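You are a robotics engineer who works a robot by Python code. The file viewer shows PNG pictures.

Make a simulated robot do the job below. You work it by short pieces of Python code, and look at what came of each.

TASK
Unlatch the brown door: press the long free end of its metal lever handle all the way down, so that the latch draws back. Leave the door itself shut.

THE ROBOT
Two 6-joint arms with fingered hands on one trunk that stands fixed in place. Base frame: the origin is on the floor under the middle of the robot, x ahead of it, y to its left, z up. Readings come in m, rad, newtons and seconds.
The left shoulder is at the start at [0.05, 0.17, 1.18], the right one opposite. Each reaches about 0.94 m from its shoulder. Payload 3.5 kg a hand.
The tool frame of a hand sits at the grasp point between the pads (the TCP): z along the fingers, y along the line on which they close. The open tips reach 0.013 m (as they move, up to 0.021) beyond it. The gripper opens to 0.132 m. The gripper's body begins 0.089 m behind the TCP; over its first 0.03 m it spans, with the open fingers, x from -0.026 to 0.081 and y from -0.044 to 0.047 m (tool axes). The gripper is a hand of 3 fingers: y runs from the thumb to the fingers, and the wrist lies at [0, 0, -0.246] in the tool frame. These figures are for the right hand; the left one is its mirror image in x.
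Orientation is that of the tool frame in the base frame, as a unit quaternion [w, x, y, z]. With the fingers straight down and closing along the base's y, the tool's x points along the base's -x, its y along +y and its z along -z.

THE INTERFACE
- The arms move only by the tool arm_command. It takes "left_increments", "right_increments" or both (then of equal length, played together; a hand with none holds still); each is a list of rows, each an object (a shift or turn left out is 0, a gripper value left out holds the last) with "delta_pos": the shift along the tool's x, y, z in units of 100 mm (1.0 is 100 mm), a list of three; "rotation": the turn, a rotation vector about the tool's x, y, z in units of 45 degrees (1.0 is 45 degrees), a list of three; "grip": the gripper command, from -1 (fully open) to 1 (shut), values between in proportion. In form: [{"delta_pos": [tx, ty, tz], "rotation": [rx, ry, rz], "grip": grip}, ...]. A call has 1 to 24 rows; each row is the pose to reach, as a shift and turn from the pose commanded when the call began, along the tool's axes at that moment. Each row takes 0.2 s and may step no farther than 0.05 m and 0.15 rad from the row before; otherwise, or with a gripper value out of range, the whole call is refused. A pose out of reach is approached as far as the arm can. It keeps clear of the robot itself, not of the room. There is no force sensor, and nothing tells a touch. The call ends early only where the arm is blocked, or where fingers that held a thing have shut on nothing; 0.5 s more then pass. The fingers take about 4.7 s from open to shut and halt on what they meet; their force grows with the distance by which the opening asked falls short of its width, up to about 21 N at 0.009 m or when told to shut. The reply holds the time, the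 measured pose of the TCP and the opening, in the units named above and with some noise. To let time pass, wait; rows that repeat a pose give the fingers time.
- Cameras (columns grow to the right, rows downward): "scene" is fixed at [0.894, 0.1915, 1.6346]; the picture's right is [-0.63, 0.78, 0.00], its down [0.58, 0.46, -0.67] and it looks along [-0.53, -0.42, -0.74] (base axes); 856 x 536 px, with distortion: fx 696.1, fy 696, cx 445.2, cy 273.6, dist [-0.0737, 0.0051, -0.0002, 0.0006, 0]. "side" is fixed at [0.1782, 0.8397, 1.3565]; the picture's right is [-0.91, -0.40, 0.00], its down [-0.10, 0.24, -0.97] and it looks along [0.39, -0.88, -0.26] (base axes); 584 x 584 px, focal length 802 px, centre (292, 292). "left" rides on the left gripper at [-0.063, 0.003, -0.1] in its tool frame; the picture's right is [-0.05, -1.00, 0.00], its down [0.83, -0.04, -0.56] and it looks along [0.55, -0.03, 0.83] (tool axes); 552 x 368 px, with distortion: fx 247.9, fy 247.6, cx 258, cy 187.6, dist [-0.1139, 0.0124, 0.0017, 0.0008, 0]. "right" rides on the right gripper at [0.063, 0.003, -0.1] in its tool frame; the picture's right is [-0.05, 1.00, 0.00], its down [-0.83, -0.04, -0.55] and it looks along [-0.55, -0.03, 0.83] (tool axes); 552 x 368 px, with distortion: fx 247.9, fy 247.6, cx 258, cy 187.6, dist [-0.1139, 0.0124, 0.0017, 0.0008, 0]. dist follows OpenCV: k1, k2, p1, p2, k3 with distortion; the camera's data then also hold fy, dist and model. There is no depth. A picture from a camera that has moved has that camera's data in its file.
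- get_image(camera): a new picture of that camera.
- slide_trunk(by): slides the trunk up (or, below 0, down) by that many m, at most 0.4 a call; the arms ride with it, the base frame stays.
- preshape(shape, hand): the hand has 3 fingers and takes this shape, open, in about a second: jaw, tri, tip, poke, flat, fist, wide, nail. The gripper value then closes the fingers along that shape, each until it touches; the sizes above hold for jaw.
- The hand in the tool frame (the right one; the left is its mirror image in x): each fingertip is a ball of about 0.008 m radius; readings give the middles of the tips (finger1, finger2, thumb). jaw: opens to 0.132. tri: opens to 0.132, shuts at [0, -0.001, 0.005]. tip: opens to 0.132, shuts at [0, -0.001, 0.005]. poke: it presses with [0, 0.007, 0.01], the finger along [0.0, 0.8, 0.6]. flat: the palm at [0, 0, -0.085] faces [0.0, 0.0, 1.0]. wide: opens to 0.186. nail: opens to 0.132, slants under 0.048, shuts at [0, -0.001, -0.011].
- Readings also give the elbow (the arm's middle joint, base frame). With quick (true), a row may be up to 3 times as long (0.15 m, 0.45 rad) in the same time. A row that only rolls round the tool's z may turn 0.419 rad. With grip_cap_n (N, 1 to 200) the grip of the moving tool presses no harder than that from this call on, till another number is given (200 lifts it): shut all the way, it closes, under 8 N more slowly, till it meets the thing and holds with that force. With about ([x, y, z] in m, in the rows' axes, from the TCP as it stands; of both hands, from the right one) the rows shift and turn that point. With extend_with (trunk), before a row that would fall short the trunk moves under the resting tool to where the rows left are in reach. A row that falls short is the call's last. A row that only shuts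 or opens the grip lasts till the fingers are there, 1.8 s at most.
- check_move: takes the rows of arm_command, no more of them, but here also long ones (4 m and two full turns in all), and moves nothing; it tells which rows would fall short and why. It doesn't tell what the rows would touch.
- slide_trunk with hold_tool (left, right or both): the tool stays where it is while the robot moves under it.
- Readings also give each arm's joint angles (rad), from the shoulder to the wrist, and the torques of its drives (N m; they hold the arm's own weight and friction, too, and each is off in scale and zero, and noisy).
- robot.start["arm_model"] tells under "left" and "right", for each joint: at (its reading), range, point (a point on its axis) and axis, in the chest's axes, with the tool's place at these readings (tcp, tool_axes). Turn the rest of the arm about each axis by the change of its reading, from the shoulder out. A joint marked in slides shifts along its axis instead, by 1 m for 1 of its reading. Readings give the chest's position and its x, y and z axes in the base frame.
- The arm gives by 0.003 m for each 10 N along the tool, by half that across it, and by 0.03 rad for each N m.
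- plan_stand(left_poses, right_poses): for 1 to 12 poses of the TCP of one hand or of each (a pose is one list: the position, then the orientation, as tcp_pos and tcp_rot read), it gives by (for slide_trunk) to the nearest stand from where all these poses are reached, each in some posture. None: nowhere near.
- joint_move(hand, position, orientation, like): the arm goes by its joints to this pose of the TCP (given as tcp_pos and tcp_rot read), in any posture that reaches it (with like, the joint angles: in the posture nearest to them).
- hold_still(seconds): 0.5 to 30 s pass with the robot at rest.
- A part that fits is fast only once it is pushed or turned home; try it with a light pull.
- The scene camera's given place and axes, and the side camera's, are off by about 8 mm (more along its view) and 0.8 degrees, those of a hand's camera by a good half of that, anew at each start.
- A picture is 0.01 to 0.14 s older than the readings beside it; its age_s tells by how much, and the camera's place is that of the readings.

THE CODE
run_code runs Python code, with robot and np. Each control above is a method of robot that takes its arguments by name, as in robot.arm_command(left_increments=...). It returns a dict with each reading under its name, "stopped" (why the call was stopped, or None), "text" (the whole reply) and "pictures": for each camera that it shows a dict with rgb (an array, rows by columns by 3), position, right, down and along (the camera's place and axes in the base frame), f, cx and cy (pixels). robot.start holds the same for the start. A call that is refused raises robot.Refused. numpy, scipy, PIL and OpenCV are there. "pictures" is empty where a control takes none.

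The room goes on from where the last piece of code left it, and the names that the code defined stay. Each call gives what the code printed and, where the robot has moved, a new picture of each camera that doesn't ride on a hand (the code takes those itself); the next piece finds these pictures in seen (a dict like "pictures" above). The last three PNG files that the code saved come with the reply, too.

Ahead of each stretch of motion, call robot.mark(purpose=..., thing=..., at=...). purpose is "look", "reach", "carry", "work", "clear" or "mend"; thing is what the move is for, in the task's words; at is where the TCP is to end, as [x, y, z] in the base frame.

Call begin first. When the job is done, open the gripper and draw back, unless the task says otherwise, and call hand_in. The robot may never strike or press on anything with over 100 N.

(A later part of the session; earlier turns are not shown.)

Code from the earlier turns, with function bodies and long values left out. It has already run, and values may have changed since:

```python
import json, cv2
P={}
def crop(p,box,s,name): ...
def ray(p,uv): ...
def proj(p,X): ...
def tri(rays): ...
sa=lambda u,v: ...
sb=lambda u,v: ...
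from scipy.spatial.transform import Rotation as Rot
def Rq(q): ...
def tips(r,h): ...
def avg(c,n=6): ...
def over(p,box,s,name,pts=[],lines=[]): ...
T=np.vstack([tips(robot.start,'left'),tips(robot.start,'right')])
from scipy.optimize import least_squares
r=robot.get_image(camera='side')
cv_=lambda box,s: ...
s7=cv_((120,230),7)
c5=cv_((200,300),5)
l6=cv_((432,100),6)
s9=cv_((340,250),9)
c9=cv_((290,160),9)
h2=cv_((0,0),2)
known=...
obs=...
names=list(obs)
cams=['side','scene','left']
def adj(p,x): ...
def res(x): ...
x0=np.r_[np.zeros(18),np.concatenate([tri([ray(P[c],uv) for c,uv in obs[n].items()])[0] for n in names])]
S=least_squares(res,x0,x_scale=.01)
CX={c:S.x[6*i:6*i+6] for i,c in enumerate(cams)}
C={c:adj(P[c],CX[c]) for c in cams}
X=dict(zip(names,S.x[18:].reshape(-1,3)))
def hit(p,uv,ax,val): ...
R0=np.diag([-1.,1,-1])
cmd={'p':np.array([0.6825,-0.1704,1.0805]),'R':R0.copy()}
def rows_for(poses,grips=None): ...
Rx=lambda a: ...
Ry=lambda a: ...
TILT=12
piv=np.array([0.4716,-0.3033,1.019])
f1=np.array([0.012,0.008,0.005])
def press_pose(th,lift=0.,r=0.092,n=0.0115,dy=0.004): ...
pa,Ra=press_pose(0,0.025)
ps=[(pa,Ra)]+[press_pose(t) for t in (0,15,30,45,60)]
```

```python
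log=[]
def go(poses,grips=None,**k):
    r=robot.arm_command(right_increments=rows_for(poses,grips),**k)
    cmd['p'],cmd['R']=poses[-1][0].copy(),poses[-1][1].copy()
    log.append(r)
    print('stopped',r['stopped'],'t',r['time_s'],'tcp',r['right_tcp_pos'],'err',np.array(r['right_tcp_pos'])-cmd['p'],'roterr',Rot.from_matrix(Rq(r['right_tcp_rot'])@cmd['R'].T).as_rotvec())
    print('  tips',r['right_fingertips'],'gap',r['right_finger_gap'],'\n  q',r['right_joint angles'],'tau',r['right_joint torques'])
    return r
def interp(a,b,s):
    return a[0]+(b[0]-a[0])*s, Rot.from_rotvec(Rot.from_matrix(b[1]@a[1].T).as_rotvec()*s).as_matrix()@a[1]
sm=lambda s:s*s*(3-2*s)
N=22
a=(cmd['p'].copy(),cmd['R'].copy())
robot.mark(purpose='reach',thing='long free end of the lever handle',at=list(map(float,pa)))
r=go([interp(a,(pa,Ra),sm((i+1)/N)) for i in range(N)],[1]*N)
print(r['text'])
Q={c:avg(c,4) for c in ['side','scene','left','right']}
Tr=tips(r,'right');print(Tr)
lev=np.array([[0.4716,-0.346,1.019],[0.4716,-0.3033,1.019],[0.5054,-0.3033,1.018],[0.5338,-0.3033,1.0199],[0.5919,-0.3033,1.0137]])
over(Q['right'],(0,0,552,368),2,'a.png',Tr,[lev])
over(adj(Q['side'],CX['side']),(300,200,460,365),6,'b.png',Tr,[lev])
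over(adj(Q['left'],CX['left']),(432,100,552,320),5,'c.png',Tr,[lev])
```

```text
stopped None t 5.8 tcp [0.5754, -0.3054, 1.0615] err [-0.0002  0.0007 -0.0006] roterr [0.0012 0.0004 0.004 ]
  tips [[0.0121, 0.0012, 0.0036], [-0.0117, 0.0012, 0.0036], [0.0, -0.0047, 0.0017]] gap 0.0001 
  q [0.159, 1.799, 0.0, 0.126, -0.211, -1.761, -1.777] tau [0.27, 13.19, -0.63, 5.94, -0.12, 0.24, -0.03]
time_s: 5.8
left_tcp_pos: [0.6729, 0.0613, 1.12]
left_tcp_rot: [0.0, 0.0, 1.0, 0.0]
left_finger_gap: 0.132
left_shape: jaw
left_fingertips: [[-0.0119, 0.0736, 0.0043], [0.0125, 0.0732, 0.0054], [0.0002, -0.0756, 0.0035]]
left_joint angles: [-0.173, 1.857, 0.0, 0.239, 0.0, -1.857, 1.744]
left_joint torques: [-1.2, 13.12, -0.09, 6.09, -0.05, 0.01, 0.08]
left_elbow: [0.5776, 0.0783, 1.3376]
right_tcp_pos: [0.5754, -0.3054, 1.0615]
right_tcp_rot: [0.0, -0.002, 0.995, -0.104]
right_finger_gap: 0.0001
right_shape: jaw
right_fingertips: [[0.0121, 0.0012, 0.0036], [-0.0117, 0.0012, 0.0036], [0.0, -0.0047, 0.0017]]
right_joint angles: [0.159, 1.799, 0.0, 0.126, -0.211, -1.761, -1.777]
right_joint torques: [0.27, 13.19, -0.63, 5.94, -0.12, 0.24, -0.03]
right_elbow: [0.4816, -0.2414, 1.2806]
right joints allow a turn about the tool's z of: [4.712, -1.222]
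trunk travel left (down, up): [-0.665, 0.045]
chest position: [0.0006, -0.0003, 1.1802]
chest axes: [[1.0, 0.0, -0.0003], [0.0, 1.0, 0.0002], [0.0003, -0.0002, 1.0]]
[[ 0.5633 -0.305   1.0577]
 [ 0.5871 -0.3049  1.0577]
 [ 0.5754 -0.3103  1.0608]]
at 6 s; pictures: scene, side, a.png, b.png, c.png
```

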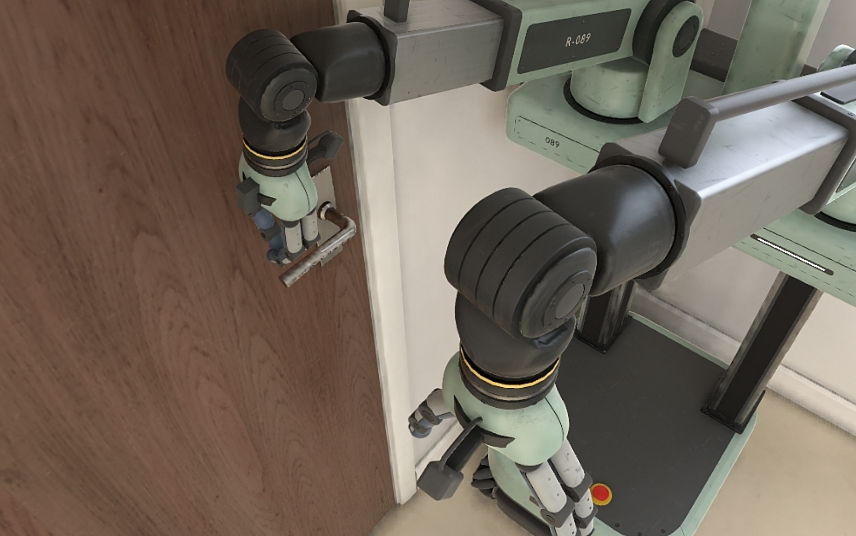

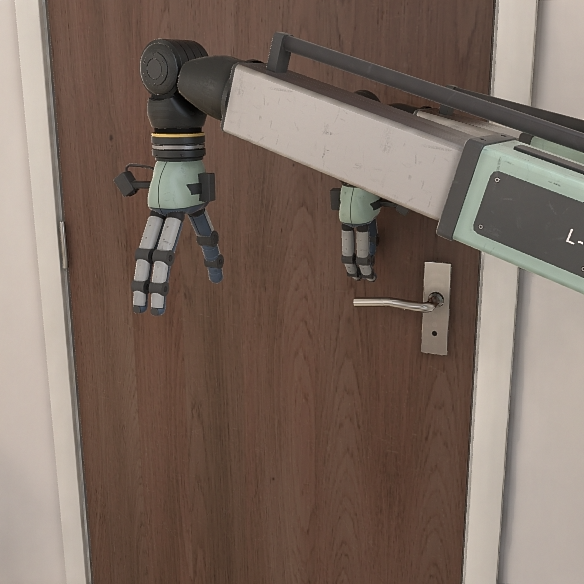

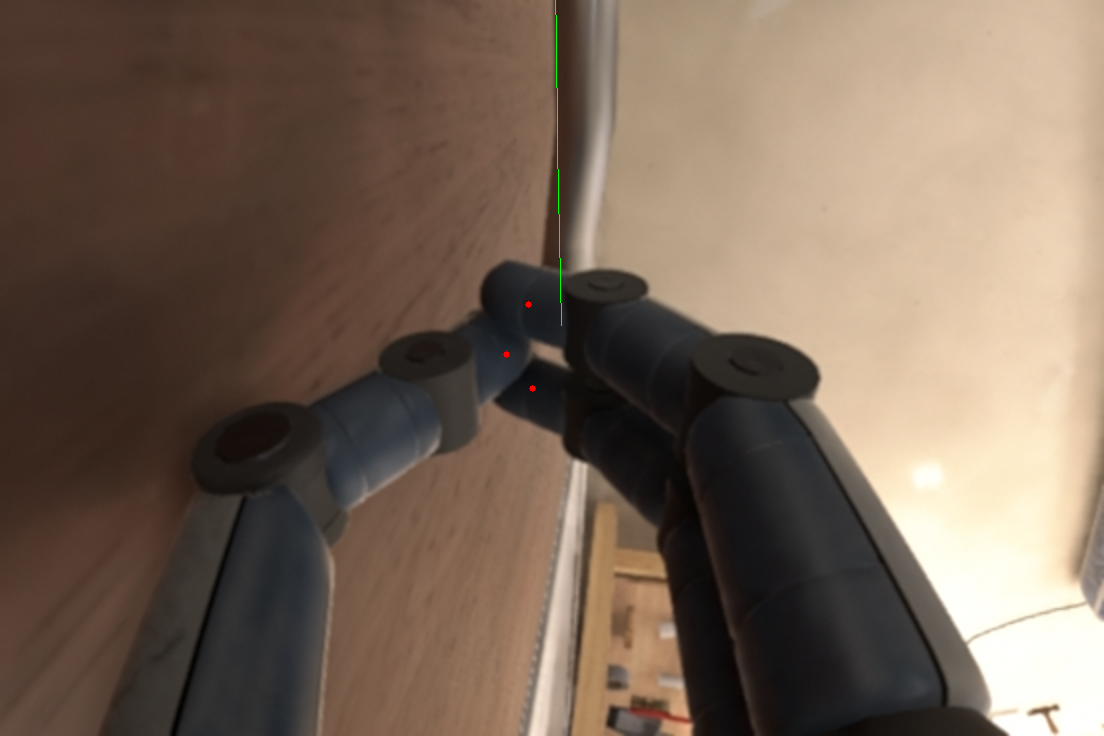

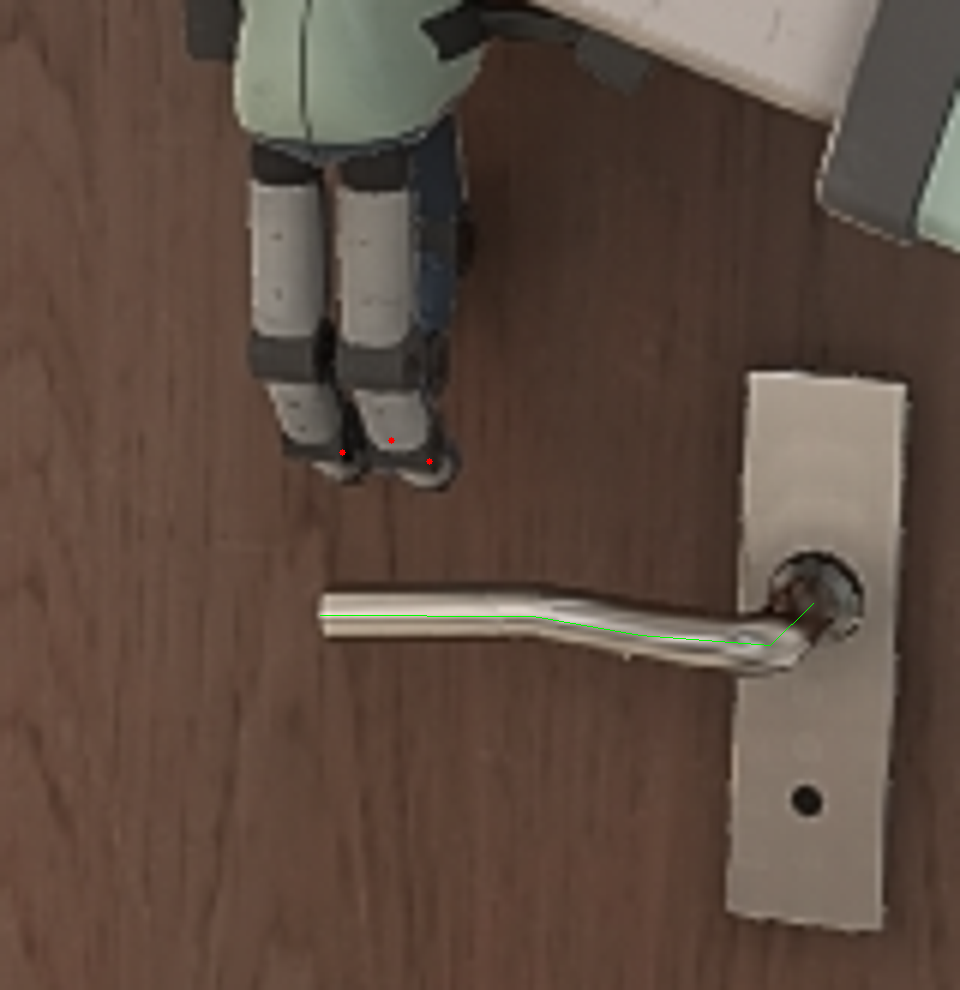

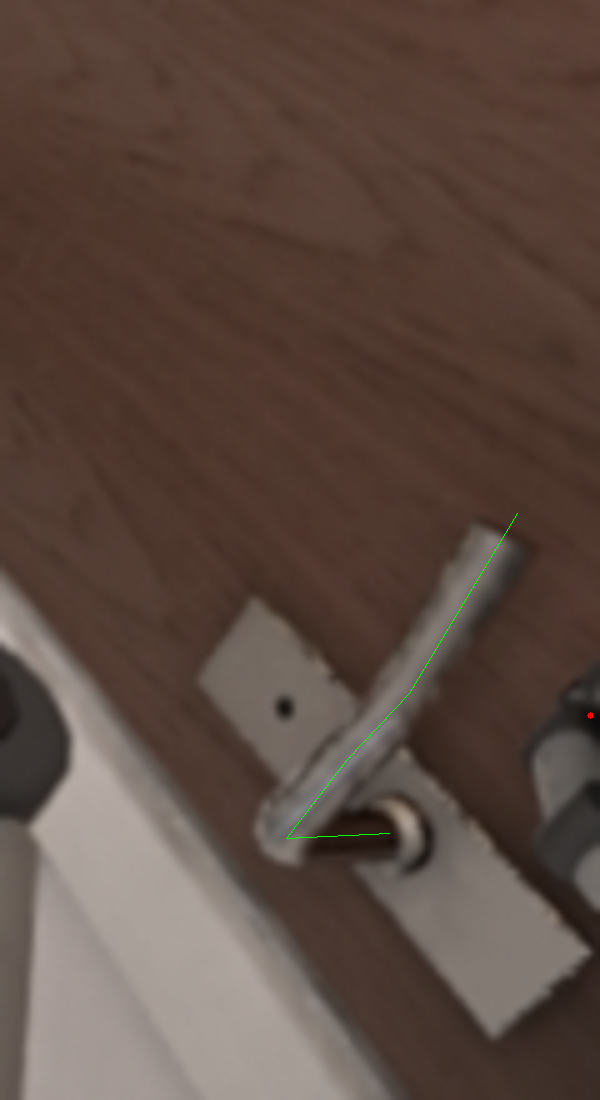

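```python
over(P['right'],(20,100,520,300),3,'a.png',T[3:])
over(Q['right'],(170,80,430,260),5,'b.png',Tr,[lev])
over(adj(Q['scene'],CX['scene']),(240,190,370,300),9,'c.png',Tr,[lev])
```

```text
at 6 s; pictures: a.png, b.png, c.png
```

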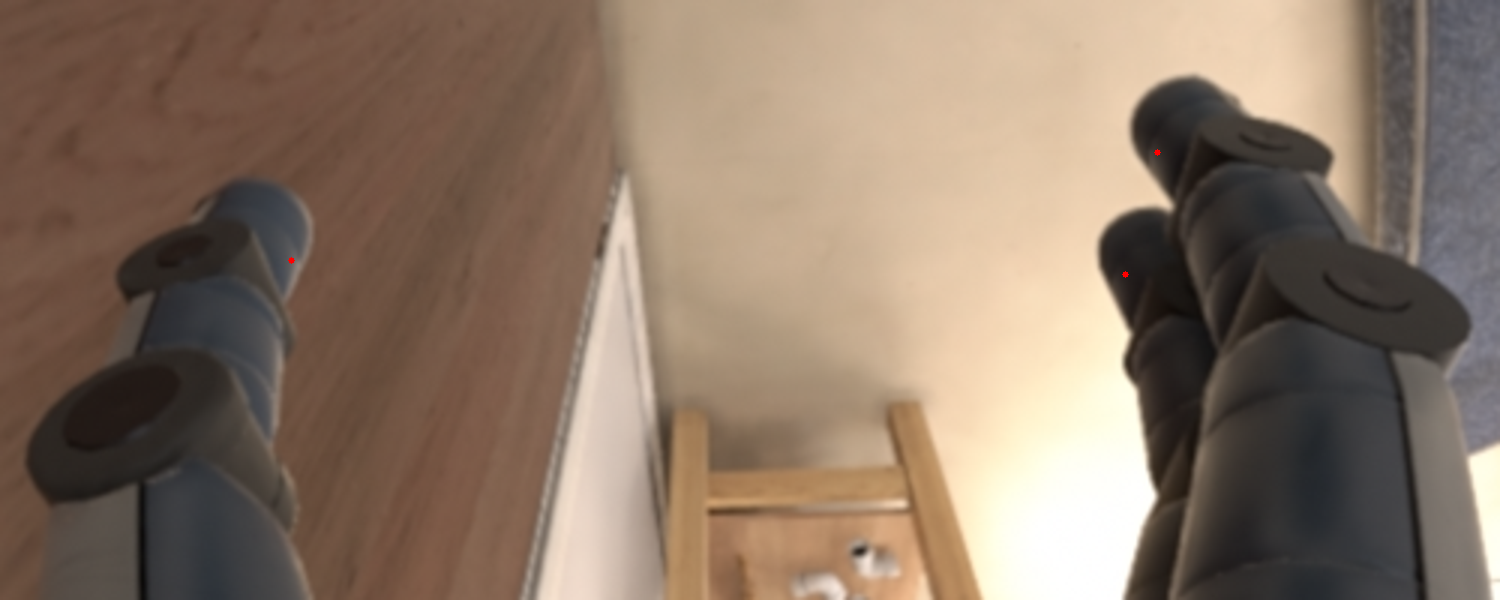

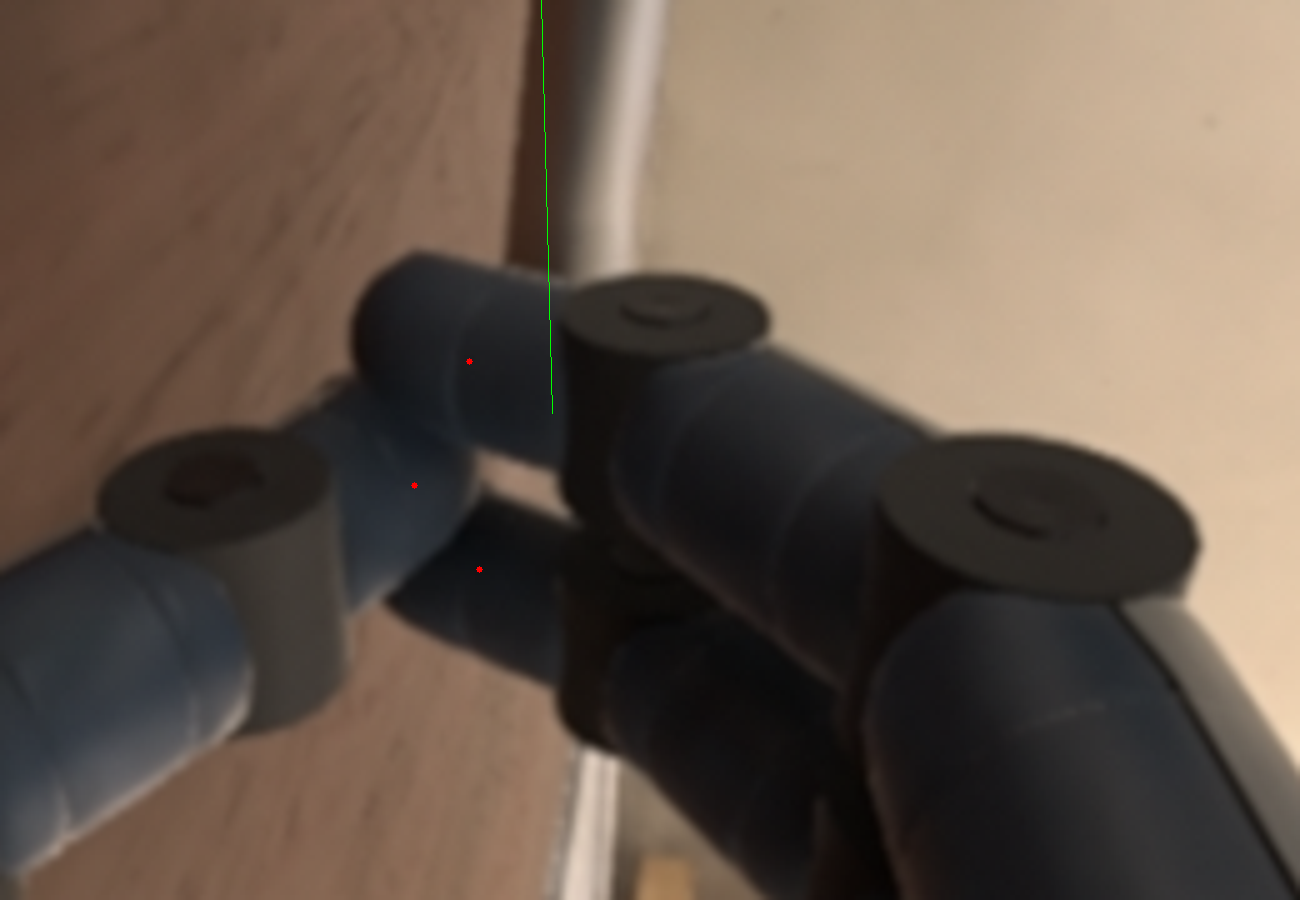

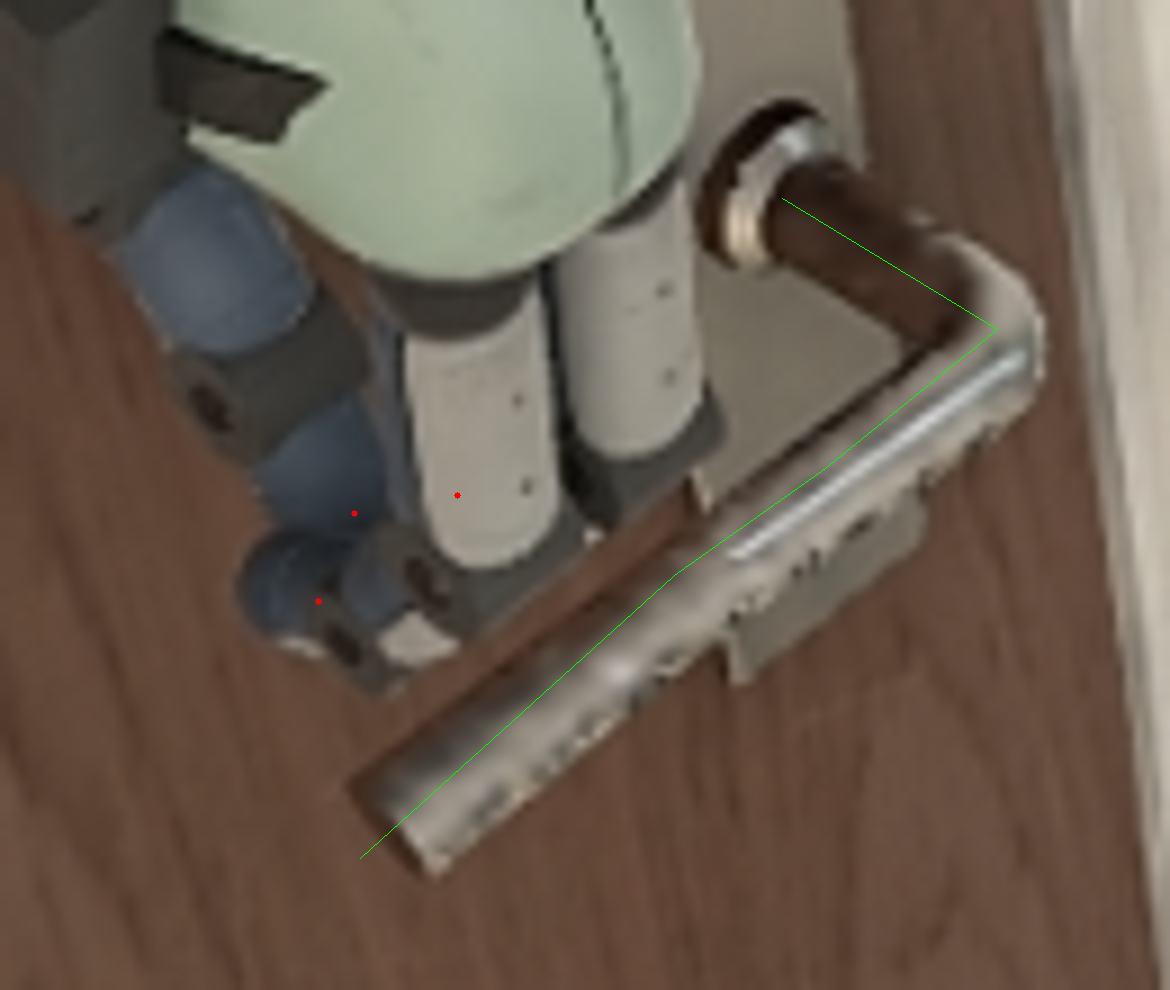

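```python
r3=cv_((20,100),3); r5=cv_((170,80),5); c9b=cv_((240,190),9); l5=cv_((432,100),5)
def adjh(p,R,x): return adj(p,np.r_[R@x[:3],R@x[3:]])
Rr=Rq(r['right_tcp_rot']); pr=np.array(r['right_tcp_pos'])
ob=[(P['right'],R0,T[3],r3(1188,130)),(P['right'],R0,T[4],r3(1148,256)),(P['right'],R0,T[5],r3(254,232)),(Q['right'],Rr,Tr[0],r5(440,342)),(Q['right'],Rr,Tr[2],r5(388,462))]
def res2(x): return np.r_[x[:3]/.004,x[3:]/.007,np.concatenate([(proj(adjh(p,R,x),Xk)[0]-uv)/2.5 for p,R,Xk,uv in ob])]
S2=least_squares(res2,np.zeros(6),x_scale=.01); print(S2.x,S2.fun)
CR=adjh(Q['right'],Rr,S2.x)
for uv in [h2(586,10),h2(586,100),r5(588,130),r5(572,255)]: print('lever',hit(CR,uv,2,1.019))
def intool(uv,xt):
    o,v=ray(CR,uv);o=Rr.T@(o-pr);v=Rr.T@v;return o+v*(xt-o[0])/v[0]
for n,uv in [('dip',r5(665,316)),('pip',r5(1038,515))]:
    for xt in (0.0215,0.023):
        t=intool(uv,xt);print(n,t,pr+Rr@t)
print('tip',tri([ray(C['side'],s9(122,470)),ray(C['scene'],c9b(392,828)),ray(adj(Q['left'],CX['left']),l5(505,535))]))
s6=cv_((300,200),6)
print('f2 tip',tri([ray(C['side'],s6(340,456)),ray(C['scene'],c9b(298,592))]),Tr[1])
for n,uv in [('dip2',c9b(340,645)),('pip2',c9b(425,582))]: print(n,hit(C['scene'],uv,0,0.5871+0.0105+0.001))
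print([hit(C['scene'],c9b(*uv),2,1.015) for uv in [(348,785),(435,880)]])
```

```text
[-0.0066  0.0016  0.0062  0.0033 -0.0019 -0.0009] [-1.6534  0.3893  1.5458  0.4783 -0.2691 -0.1303 -1.0765  0.018  -0.5408
  0.8944  0.0076  1.7393  1.0172 -1.6656  0.4907 -0.498 ]
lever [ 0.5091 -0.2954  1.019 ]
lever [ 0.5289 -0.2952  1.019 ]
lever [ 0.5572 -0.2977  1.019 ]
lever [ 0.5718 -0.2994  1.019 ]
dip [ 0.0215  0.0159 -0.0184] [ 0.5538 -0.2861  1.0762]
dip [ 0.023   0.0154 -0.0218] [ 0.5523 -0.286   1.0796]
pip [ 0.0215  0.0311 -0.0444] [ 0.5538 -0.2659  1.0985]
pip [ 0.023   0.0299 -0.0466] [ 0.5523 -0.2666  1.101 ]
tip (array([ 0.5883, -0.2992,  1.017 ]), [np.float64(0.002174888374754571), np.float64(0.0017768790740057092), np.float64(0.0010330075627637643)])
f2 tip (array([ 0.588 , -0.3083,  1.0565]), [np.float64(0.0009541851762993498), np.float64(0.0009541851762991709)]) [ 0.5871 -0.3049  1.0577]
dip2 [ 0.5986 -0.2839  1.0734]
pip2 [ 0.5986 -0.2624  1.0988]
[array([ 0.5848, -0.3131,  1.015 ]), array([ 0.5888, -0.2918,  1.015 ])]
at 6 s; pictures: none, as the robot has not moved
```

```python
piv=np.array([0.4716,-0.299,1.019]); f1=np.array([0.012,0.0012,0.0036])
pp=lambda th,lift=0.:press_pose(th,lift,r=0.094,n=0.013,dy=0.002)
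lev=np.array([[0.4716,-0.346,1.019],[0.4716,-0.300,1.019],[0.505,-0.298,1.019],[0.533,-0.298,1.0212],[0.590,-0.300,1.015]])
levat=lambda th:(lev-piv)@Ry(th).T+piv
a=(cmd['p'].copy(),cmd['R'].copy())
b=pp(0,0.010)
poses=[interp(a,b,0.2),interp(a,b,0.55),b,pp(0,0.004),pp(0)]+[pp(t) for t in (3,7,11,15,19,23,27,30)]
robot.mark(purpose='work',thing='long free end of the lever handle',at=list(map(float,poses[-1][0])))
r=go(poses)
def look(th):
    global Q
    Q={c:avg(c,3) for c in ['side','scene','right']}
    Tr=tips(r,'right');print(Tr)
    over(adjh(Q['right'],Rq(r['right_tcp_rot']),S2.x),(0,0,552,368),2,'a.png',Tr,[levat(th)[1:]])
    over(adj(Q['side'],CX['side']),(330,240,500,390),6,'b.png',Tr,[levat(th)])
    over(adj(Q['scene'],CX['scene']),(250,180,390,320),7,'c.png',Tr,[levat(th)])
look(30)
```

```text
stopped None t 8.9 tcp [0.5703, -0.2973, 0.9865] err [0.0004 0.0001 0.0008] roterr [-0.0056  0.0024  0.0045]
  tips [[0.0121, 0.0012, 0.0036], [-0.0118, 0.0015, 0.0046], [0.0006, -0.0074, 0.0027]] gap 0.0001 
  q [0.131, 1.644, 0.0, 0.157, -0.246, -1.819, -1.768] tau [0.67, 12.52, -0.52, -0.67, -0.11, -0.46, 0.0]
[[ 0.5577 -0.2969  0.9854]
 [ 0.5808 -0.2968  0.9793]
 [ 0.5695 -0.3051  0.9856]]
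at 9 s; pictures: scene, side, a.png, b.png, c.png
```

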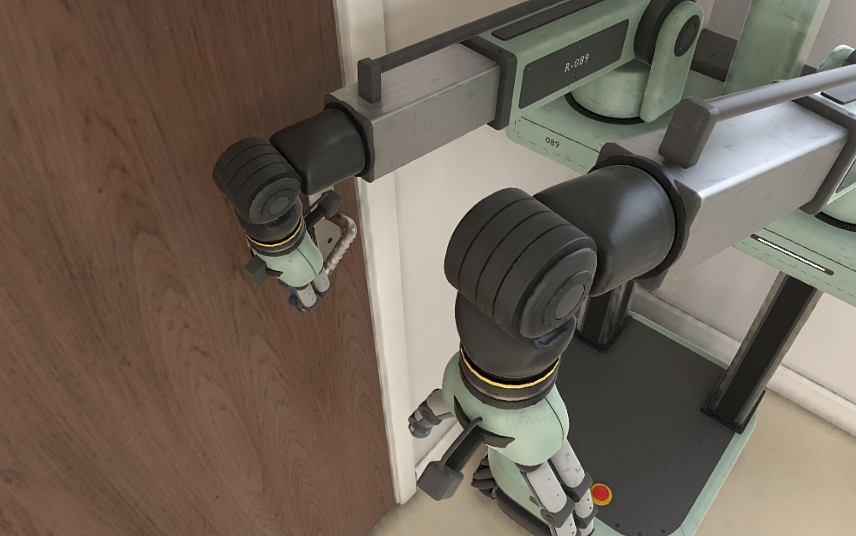

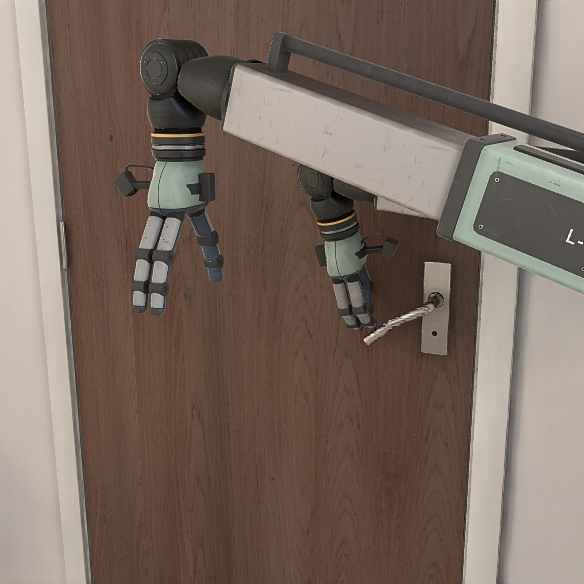

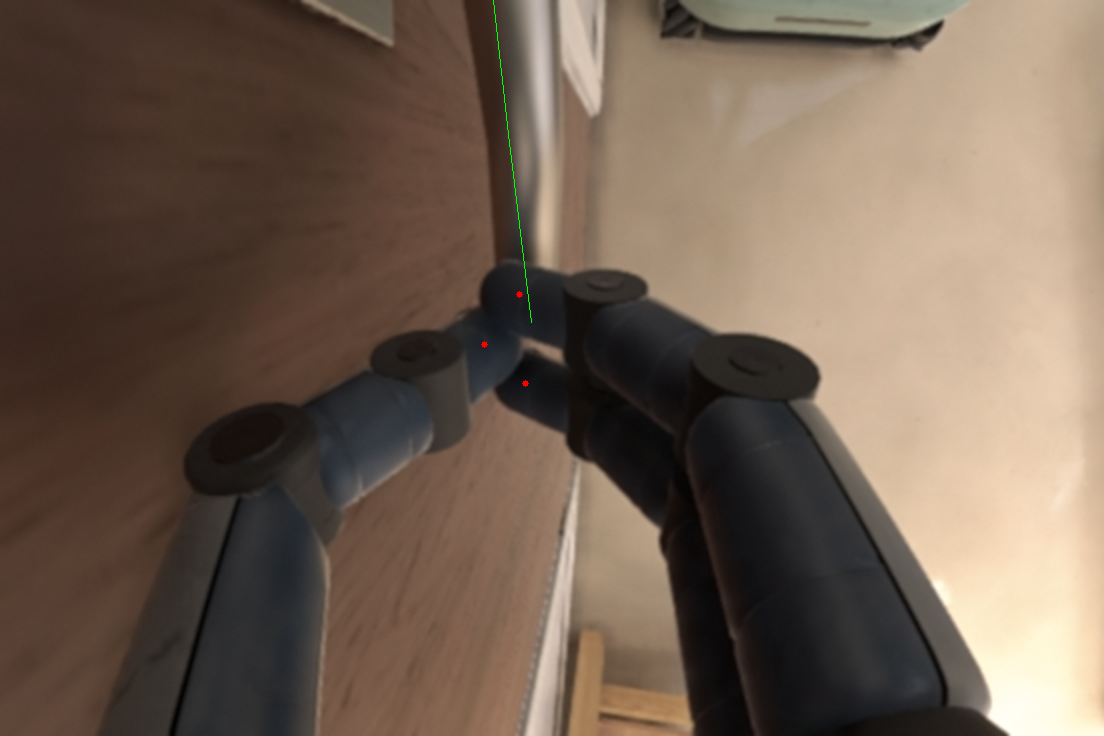

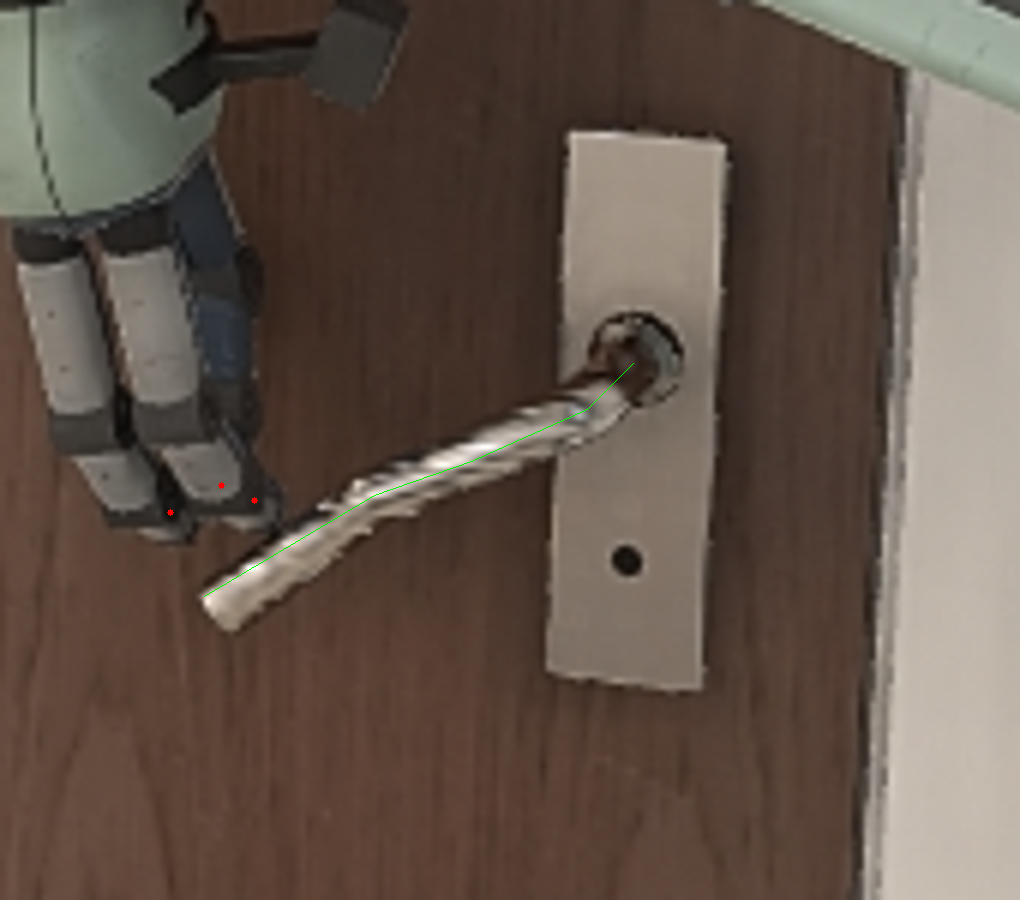

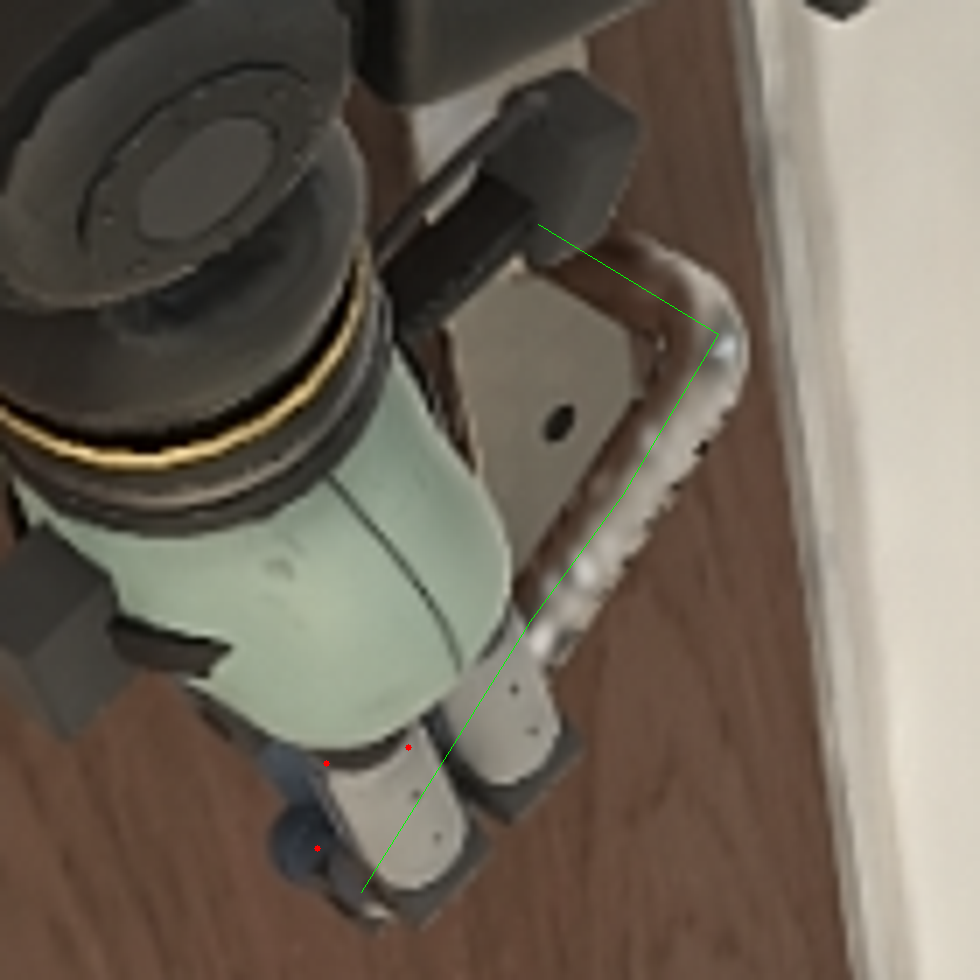

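```python
from scipy.ndimage import map_coordinates
AN=np.arange(-20,85,0.25); RS=np.arange(0.045,0.076,0.002)
G=np.array([[piv+Ry(t)@np.array([rr,0,0]) for t in AN] for rr in RS]).reshape(-1,3)
UV=proj(C['side'],G)
def prof(p):
    g=p['rgb'][...,1].astype(float)
    v=map_coordinates(g,[UV[:,1],UV[:,0]],order=1).reshape(len(RS),-1)
    return np.clip((v-80)/30,0,1).mean(0)
def ang(p):
    w=prof(p);k=np.argmax(np.convolve(w[AN<72],np.ones(30),'same'));m=abs(AN-AN[k])<10
    return (w[m]*AN[m]).sum()/w[m].sum()
A0=ang(P['side']);print(A0,ang(Q['side'])-A0,ang(seen['side'])-A0)
```

```text
-1.9634710019341386 31.535413945240183 31.53642834446975
at 9 s; pictures: none, as the robot has not moved
```

```python
th=30;hist=[(30,31.5)]
for tgt in (39,47,55):
    poses=[pp(th+(tgt-th)*s) for s in (0.33,0.7,1.0)]
    robot.mark(purpose='work',thing='long free end of the lever handle',at=list(map(float,poses[-1][0])))
    r=go(poses); th=tgt
    A=ang(robot.get_image(camera='side')['pictures']['side'])-A0
    hist.append((th,A));print('cmd',th,'lever',A)
    if r['stopped'] or A<th-0.5: break
look(A)
```

```text
stopped None t 10.1 tcp [0.5649, -0.2979, 0.9744] err [ 0.002  -0.0005  0.002 ] roterr [-0.001   0.004  -0.0007]
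  tips [[0.0123, 0.0009, 0.0034], [-0.0118, 0.0015, 0.0046], [0.0006, -0.0074, 0.0027]] gap 0.0001 
  q [0.129, 1.616, 0.0, 0.164, -0.255, -1.852, -1.772] tau [0.85, 10.78, -0.42, -3.28, -0.19, -0.95, 0.01]
cmd 39 lever 38.90079519328057
stopped None t 11.2 tcp [0.5628, -0.293, 0.9682] err [0.0077 0.0044 0.0065] roterr [-0.0027 -0.0022  0.0067]
  tips [[0.0119, -0.0026, -0.0009], [-0.0121, 0.0012, 0.0043], [-0.0002, -0.009, 0.0032]] gap 0.0005 
  q [0.122, 1.6, 0.0, 0.173, -0.264, -1.887, -1.778] tau [5.45, 2.23, -0.45, -17.8, -1.08, -3.04, 0.04]
cmd 47 lever 38.809815042821604
[[ 0.552  -0.2954  0.9734]
 [ 0.5728 -0.2927  0.9601]
 [ 0.5626 -0.3025  0.967 ]]
at 11 s; pictures: scene, side, a.png, b.png, c.png
```

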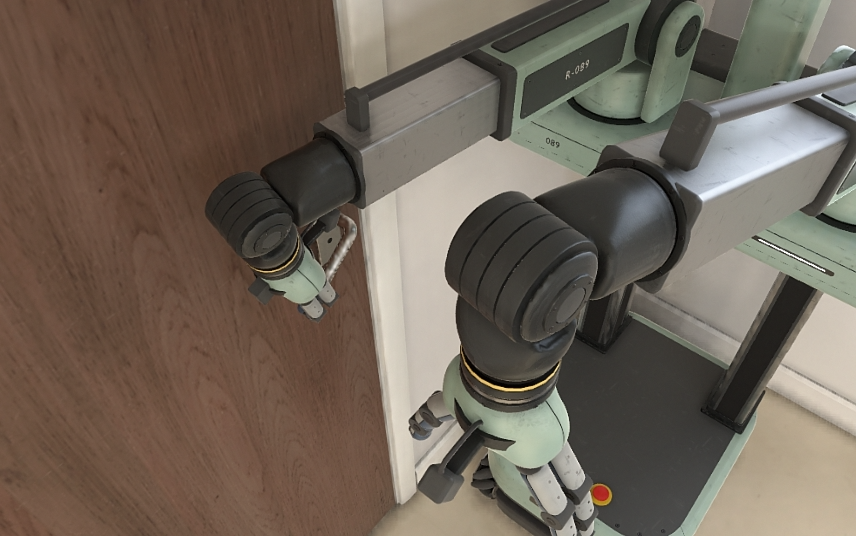

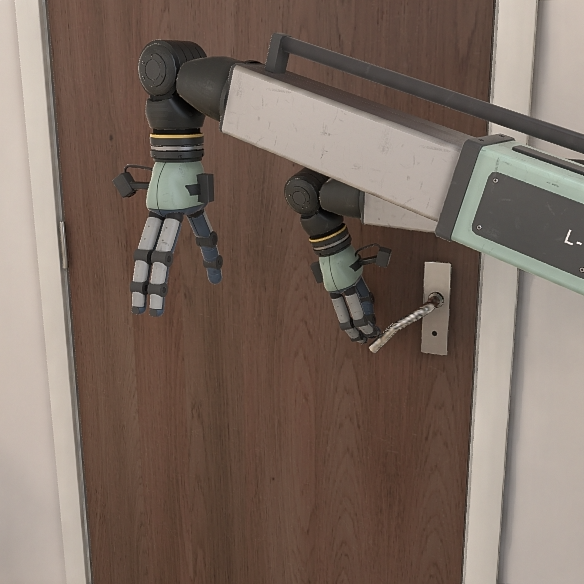

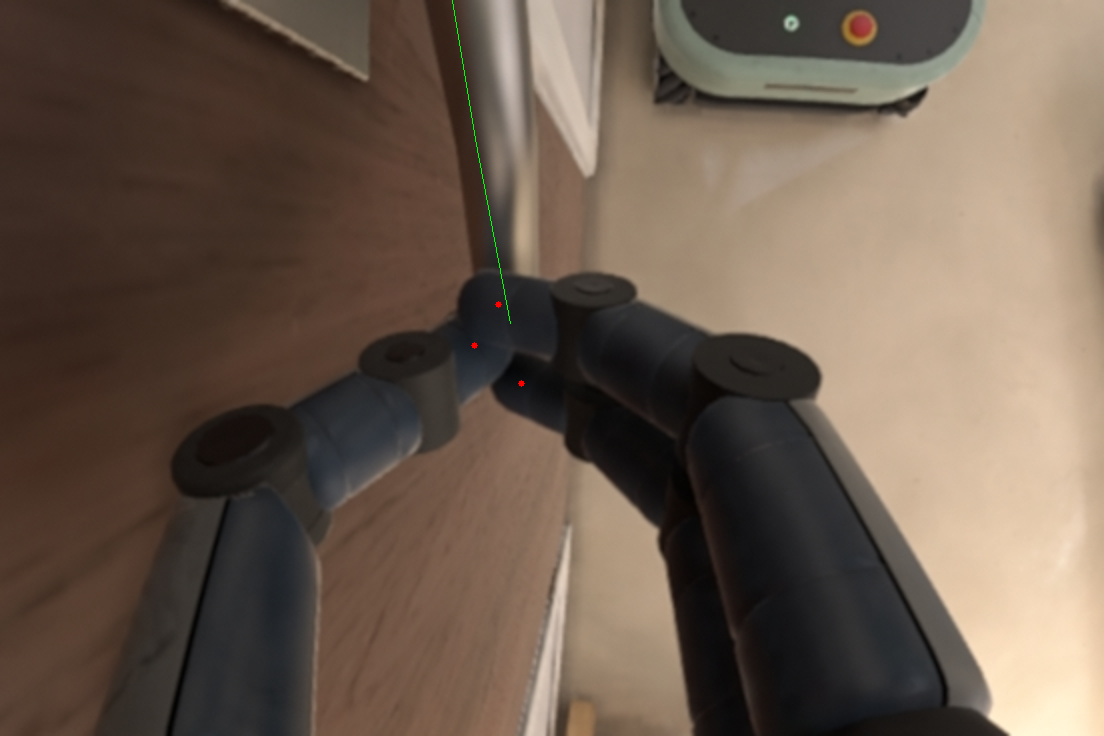

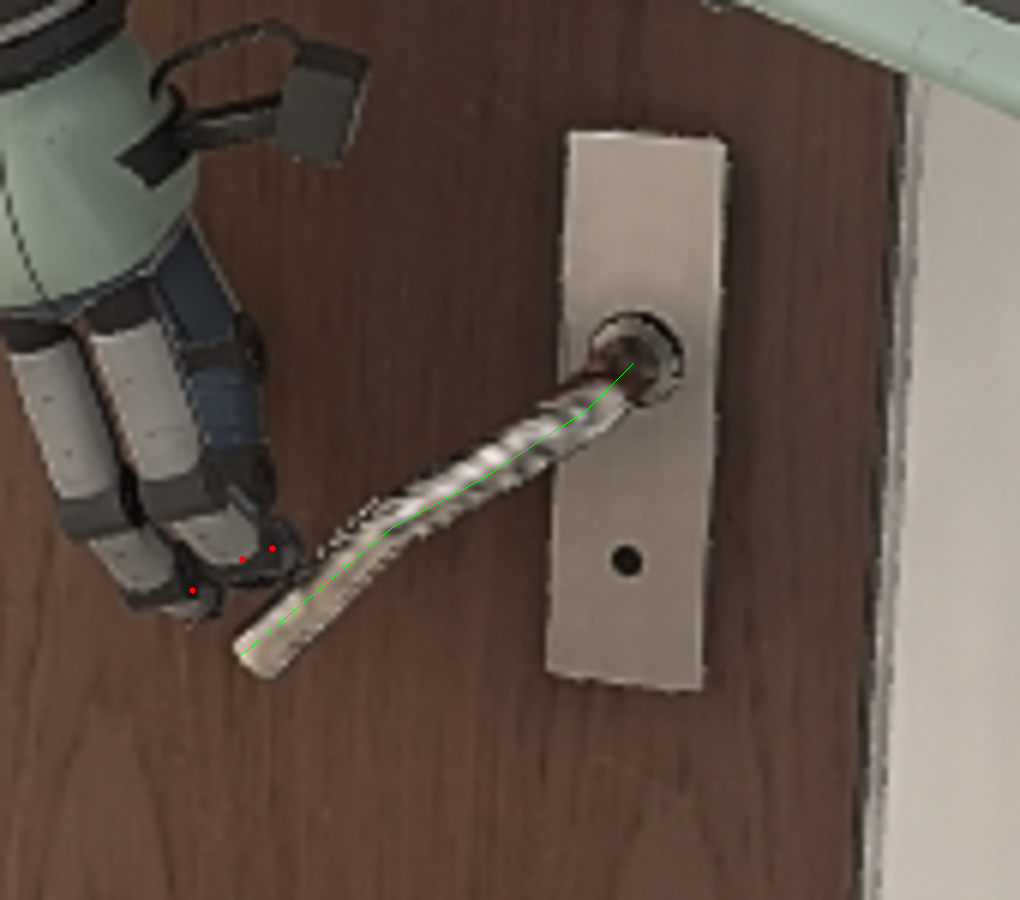

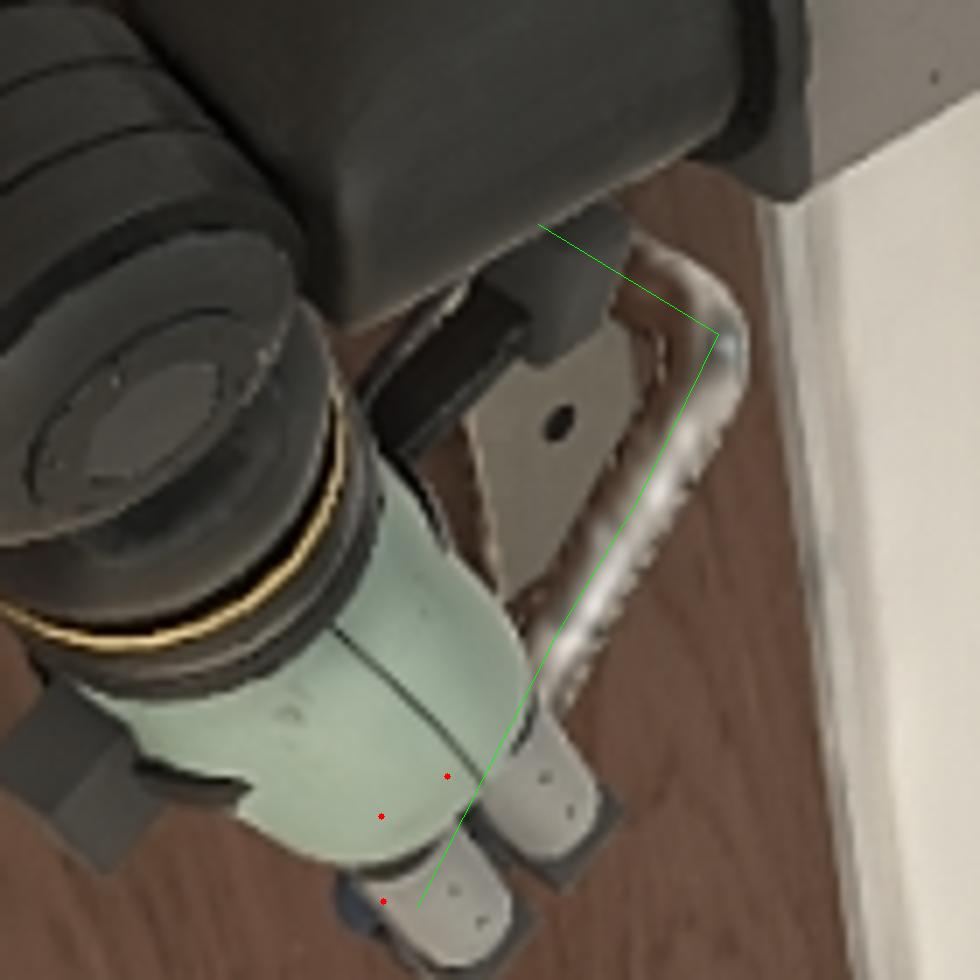

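```python
poses=[pp(t) for t in (44,39,33,26,19,12,5)]+[pp(0,0.004),pp(0,0.016)]
p0,Rs=poses[-1]
pe=np.array([0.60,-0.195,1.10]); pc=p0+np.array([0,0,0.045])
M=15
for i in range(M):
    u=(i+1)/M; s=1-(1-u)**1.8
    poses.append(((1-s)**2*p0+2*s*(1-s)*pc+s*s*pe, interp((p0,Rs),(pe,R0),sm(u))[1]))
grips=[None]*11+[-1]*13
robot.mark(purpose='clear',thing='lever handle',at=list(map(float,pe)))
r=go(poses,grips)
Q={c:avg(c,4) for c in ['side','scene']}
print('lever',ang(Q['side'])-A0)
over(Q['side'],(330,240,500,390),6,'b.png')
over(Q['scene'],(250,160,390,320),6,'c.png')
for c,box in [('side',(420,255,456,285)),('side',(418,325,452,360))]:
    g=lambda p:p['rgb'][box[1]:box[3],box[0]:box[2],1].astype(np.float32)
    print(cv2.phaseCorrelate(g(P[c]),g(Q[c])))
```

```text
stopped None t 16.3 tcp [0.6001, -0.1948, 1.1002] err [0.0001 0.0002 0.0002] roterr [-0.006 -0.     0.002]
  tips [[0.0118, 0.0744, 0.0044], [-0.0124, 0.0746, 0.0064], [0.0004, -0.0748, 0.0036]] gap 0.1321 
  q [0.044, 1.866, 0.0, 0.155, -0.005, -1.866, -1.618] tau [-0.34, 13.5, -0.68, 7.48, 0.1, 0.11, 0.06]
lever 0.04507973951357935
((-0.0977296418361675, 0.13443863747507834), 0.986091500851843)
((-0.0478313111603903, -0.00031333295067526024), 0.9986579026337024)
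at 16 s; pictures: scene, side, b.png, c.png
```

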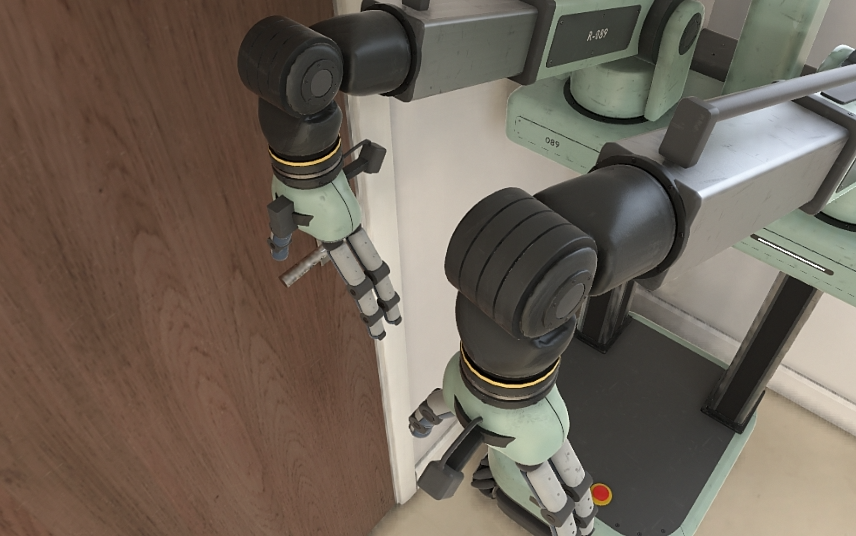

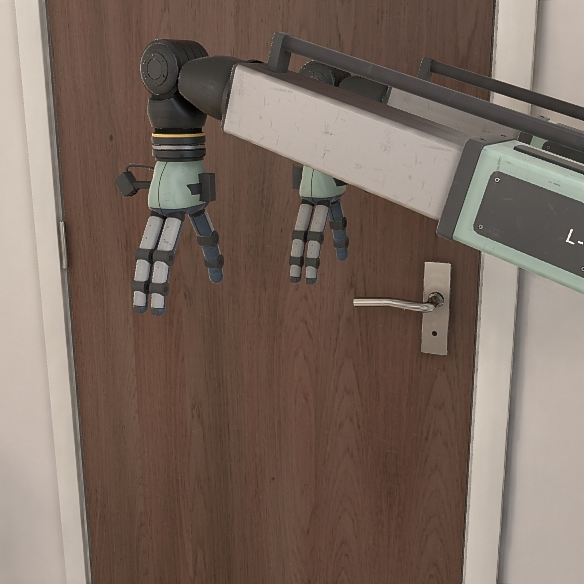

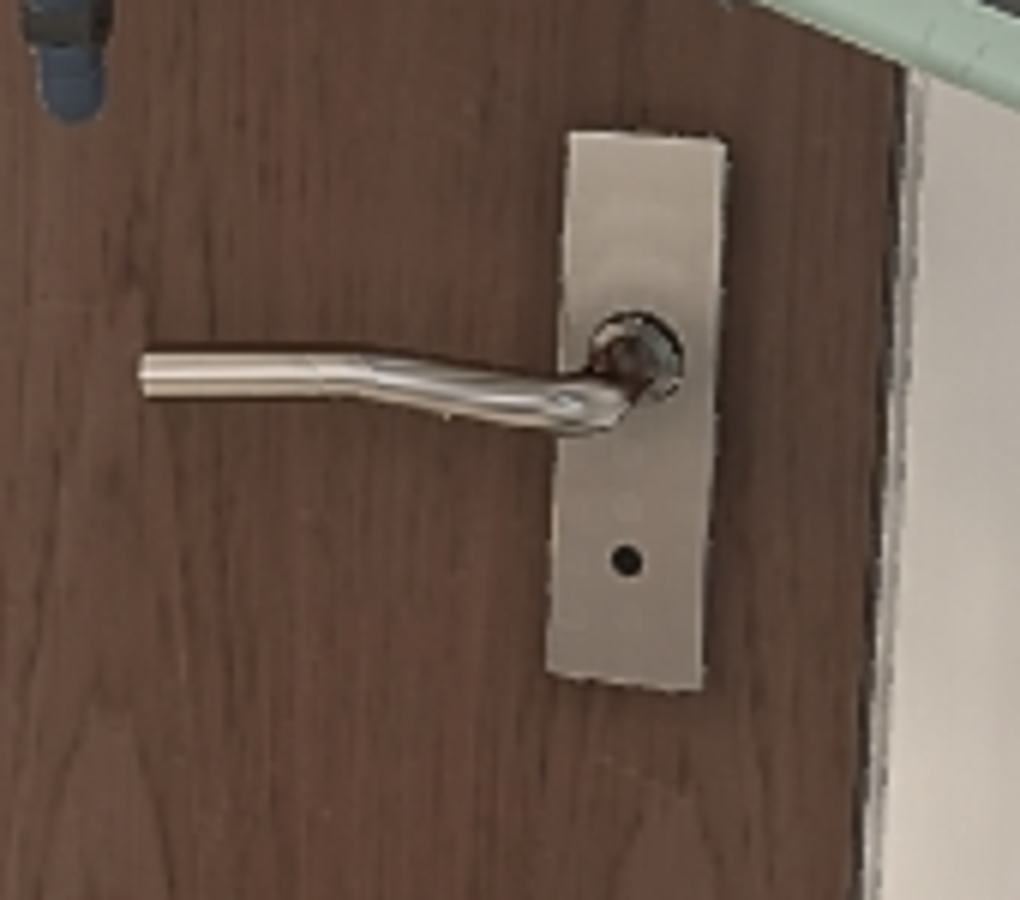

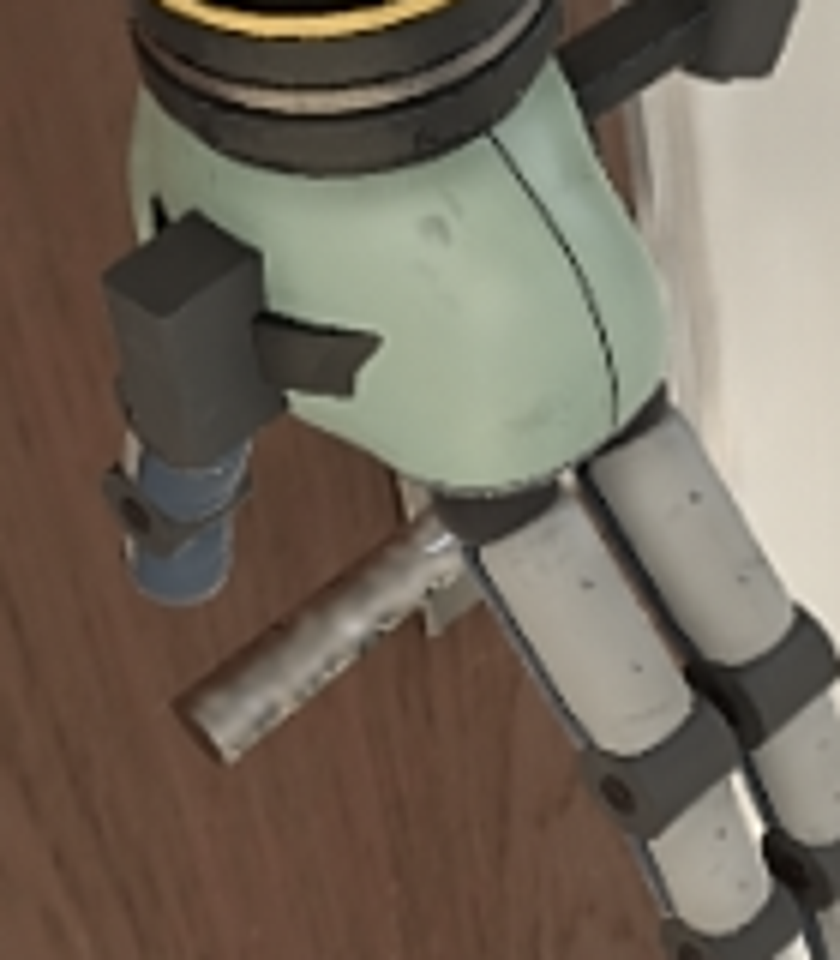

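Request:
hand_in()

```text
Handed in.
```

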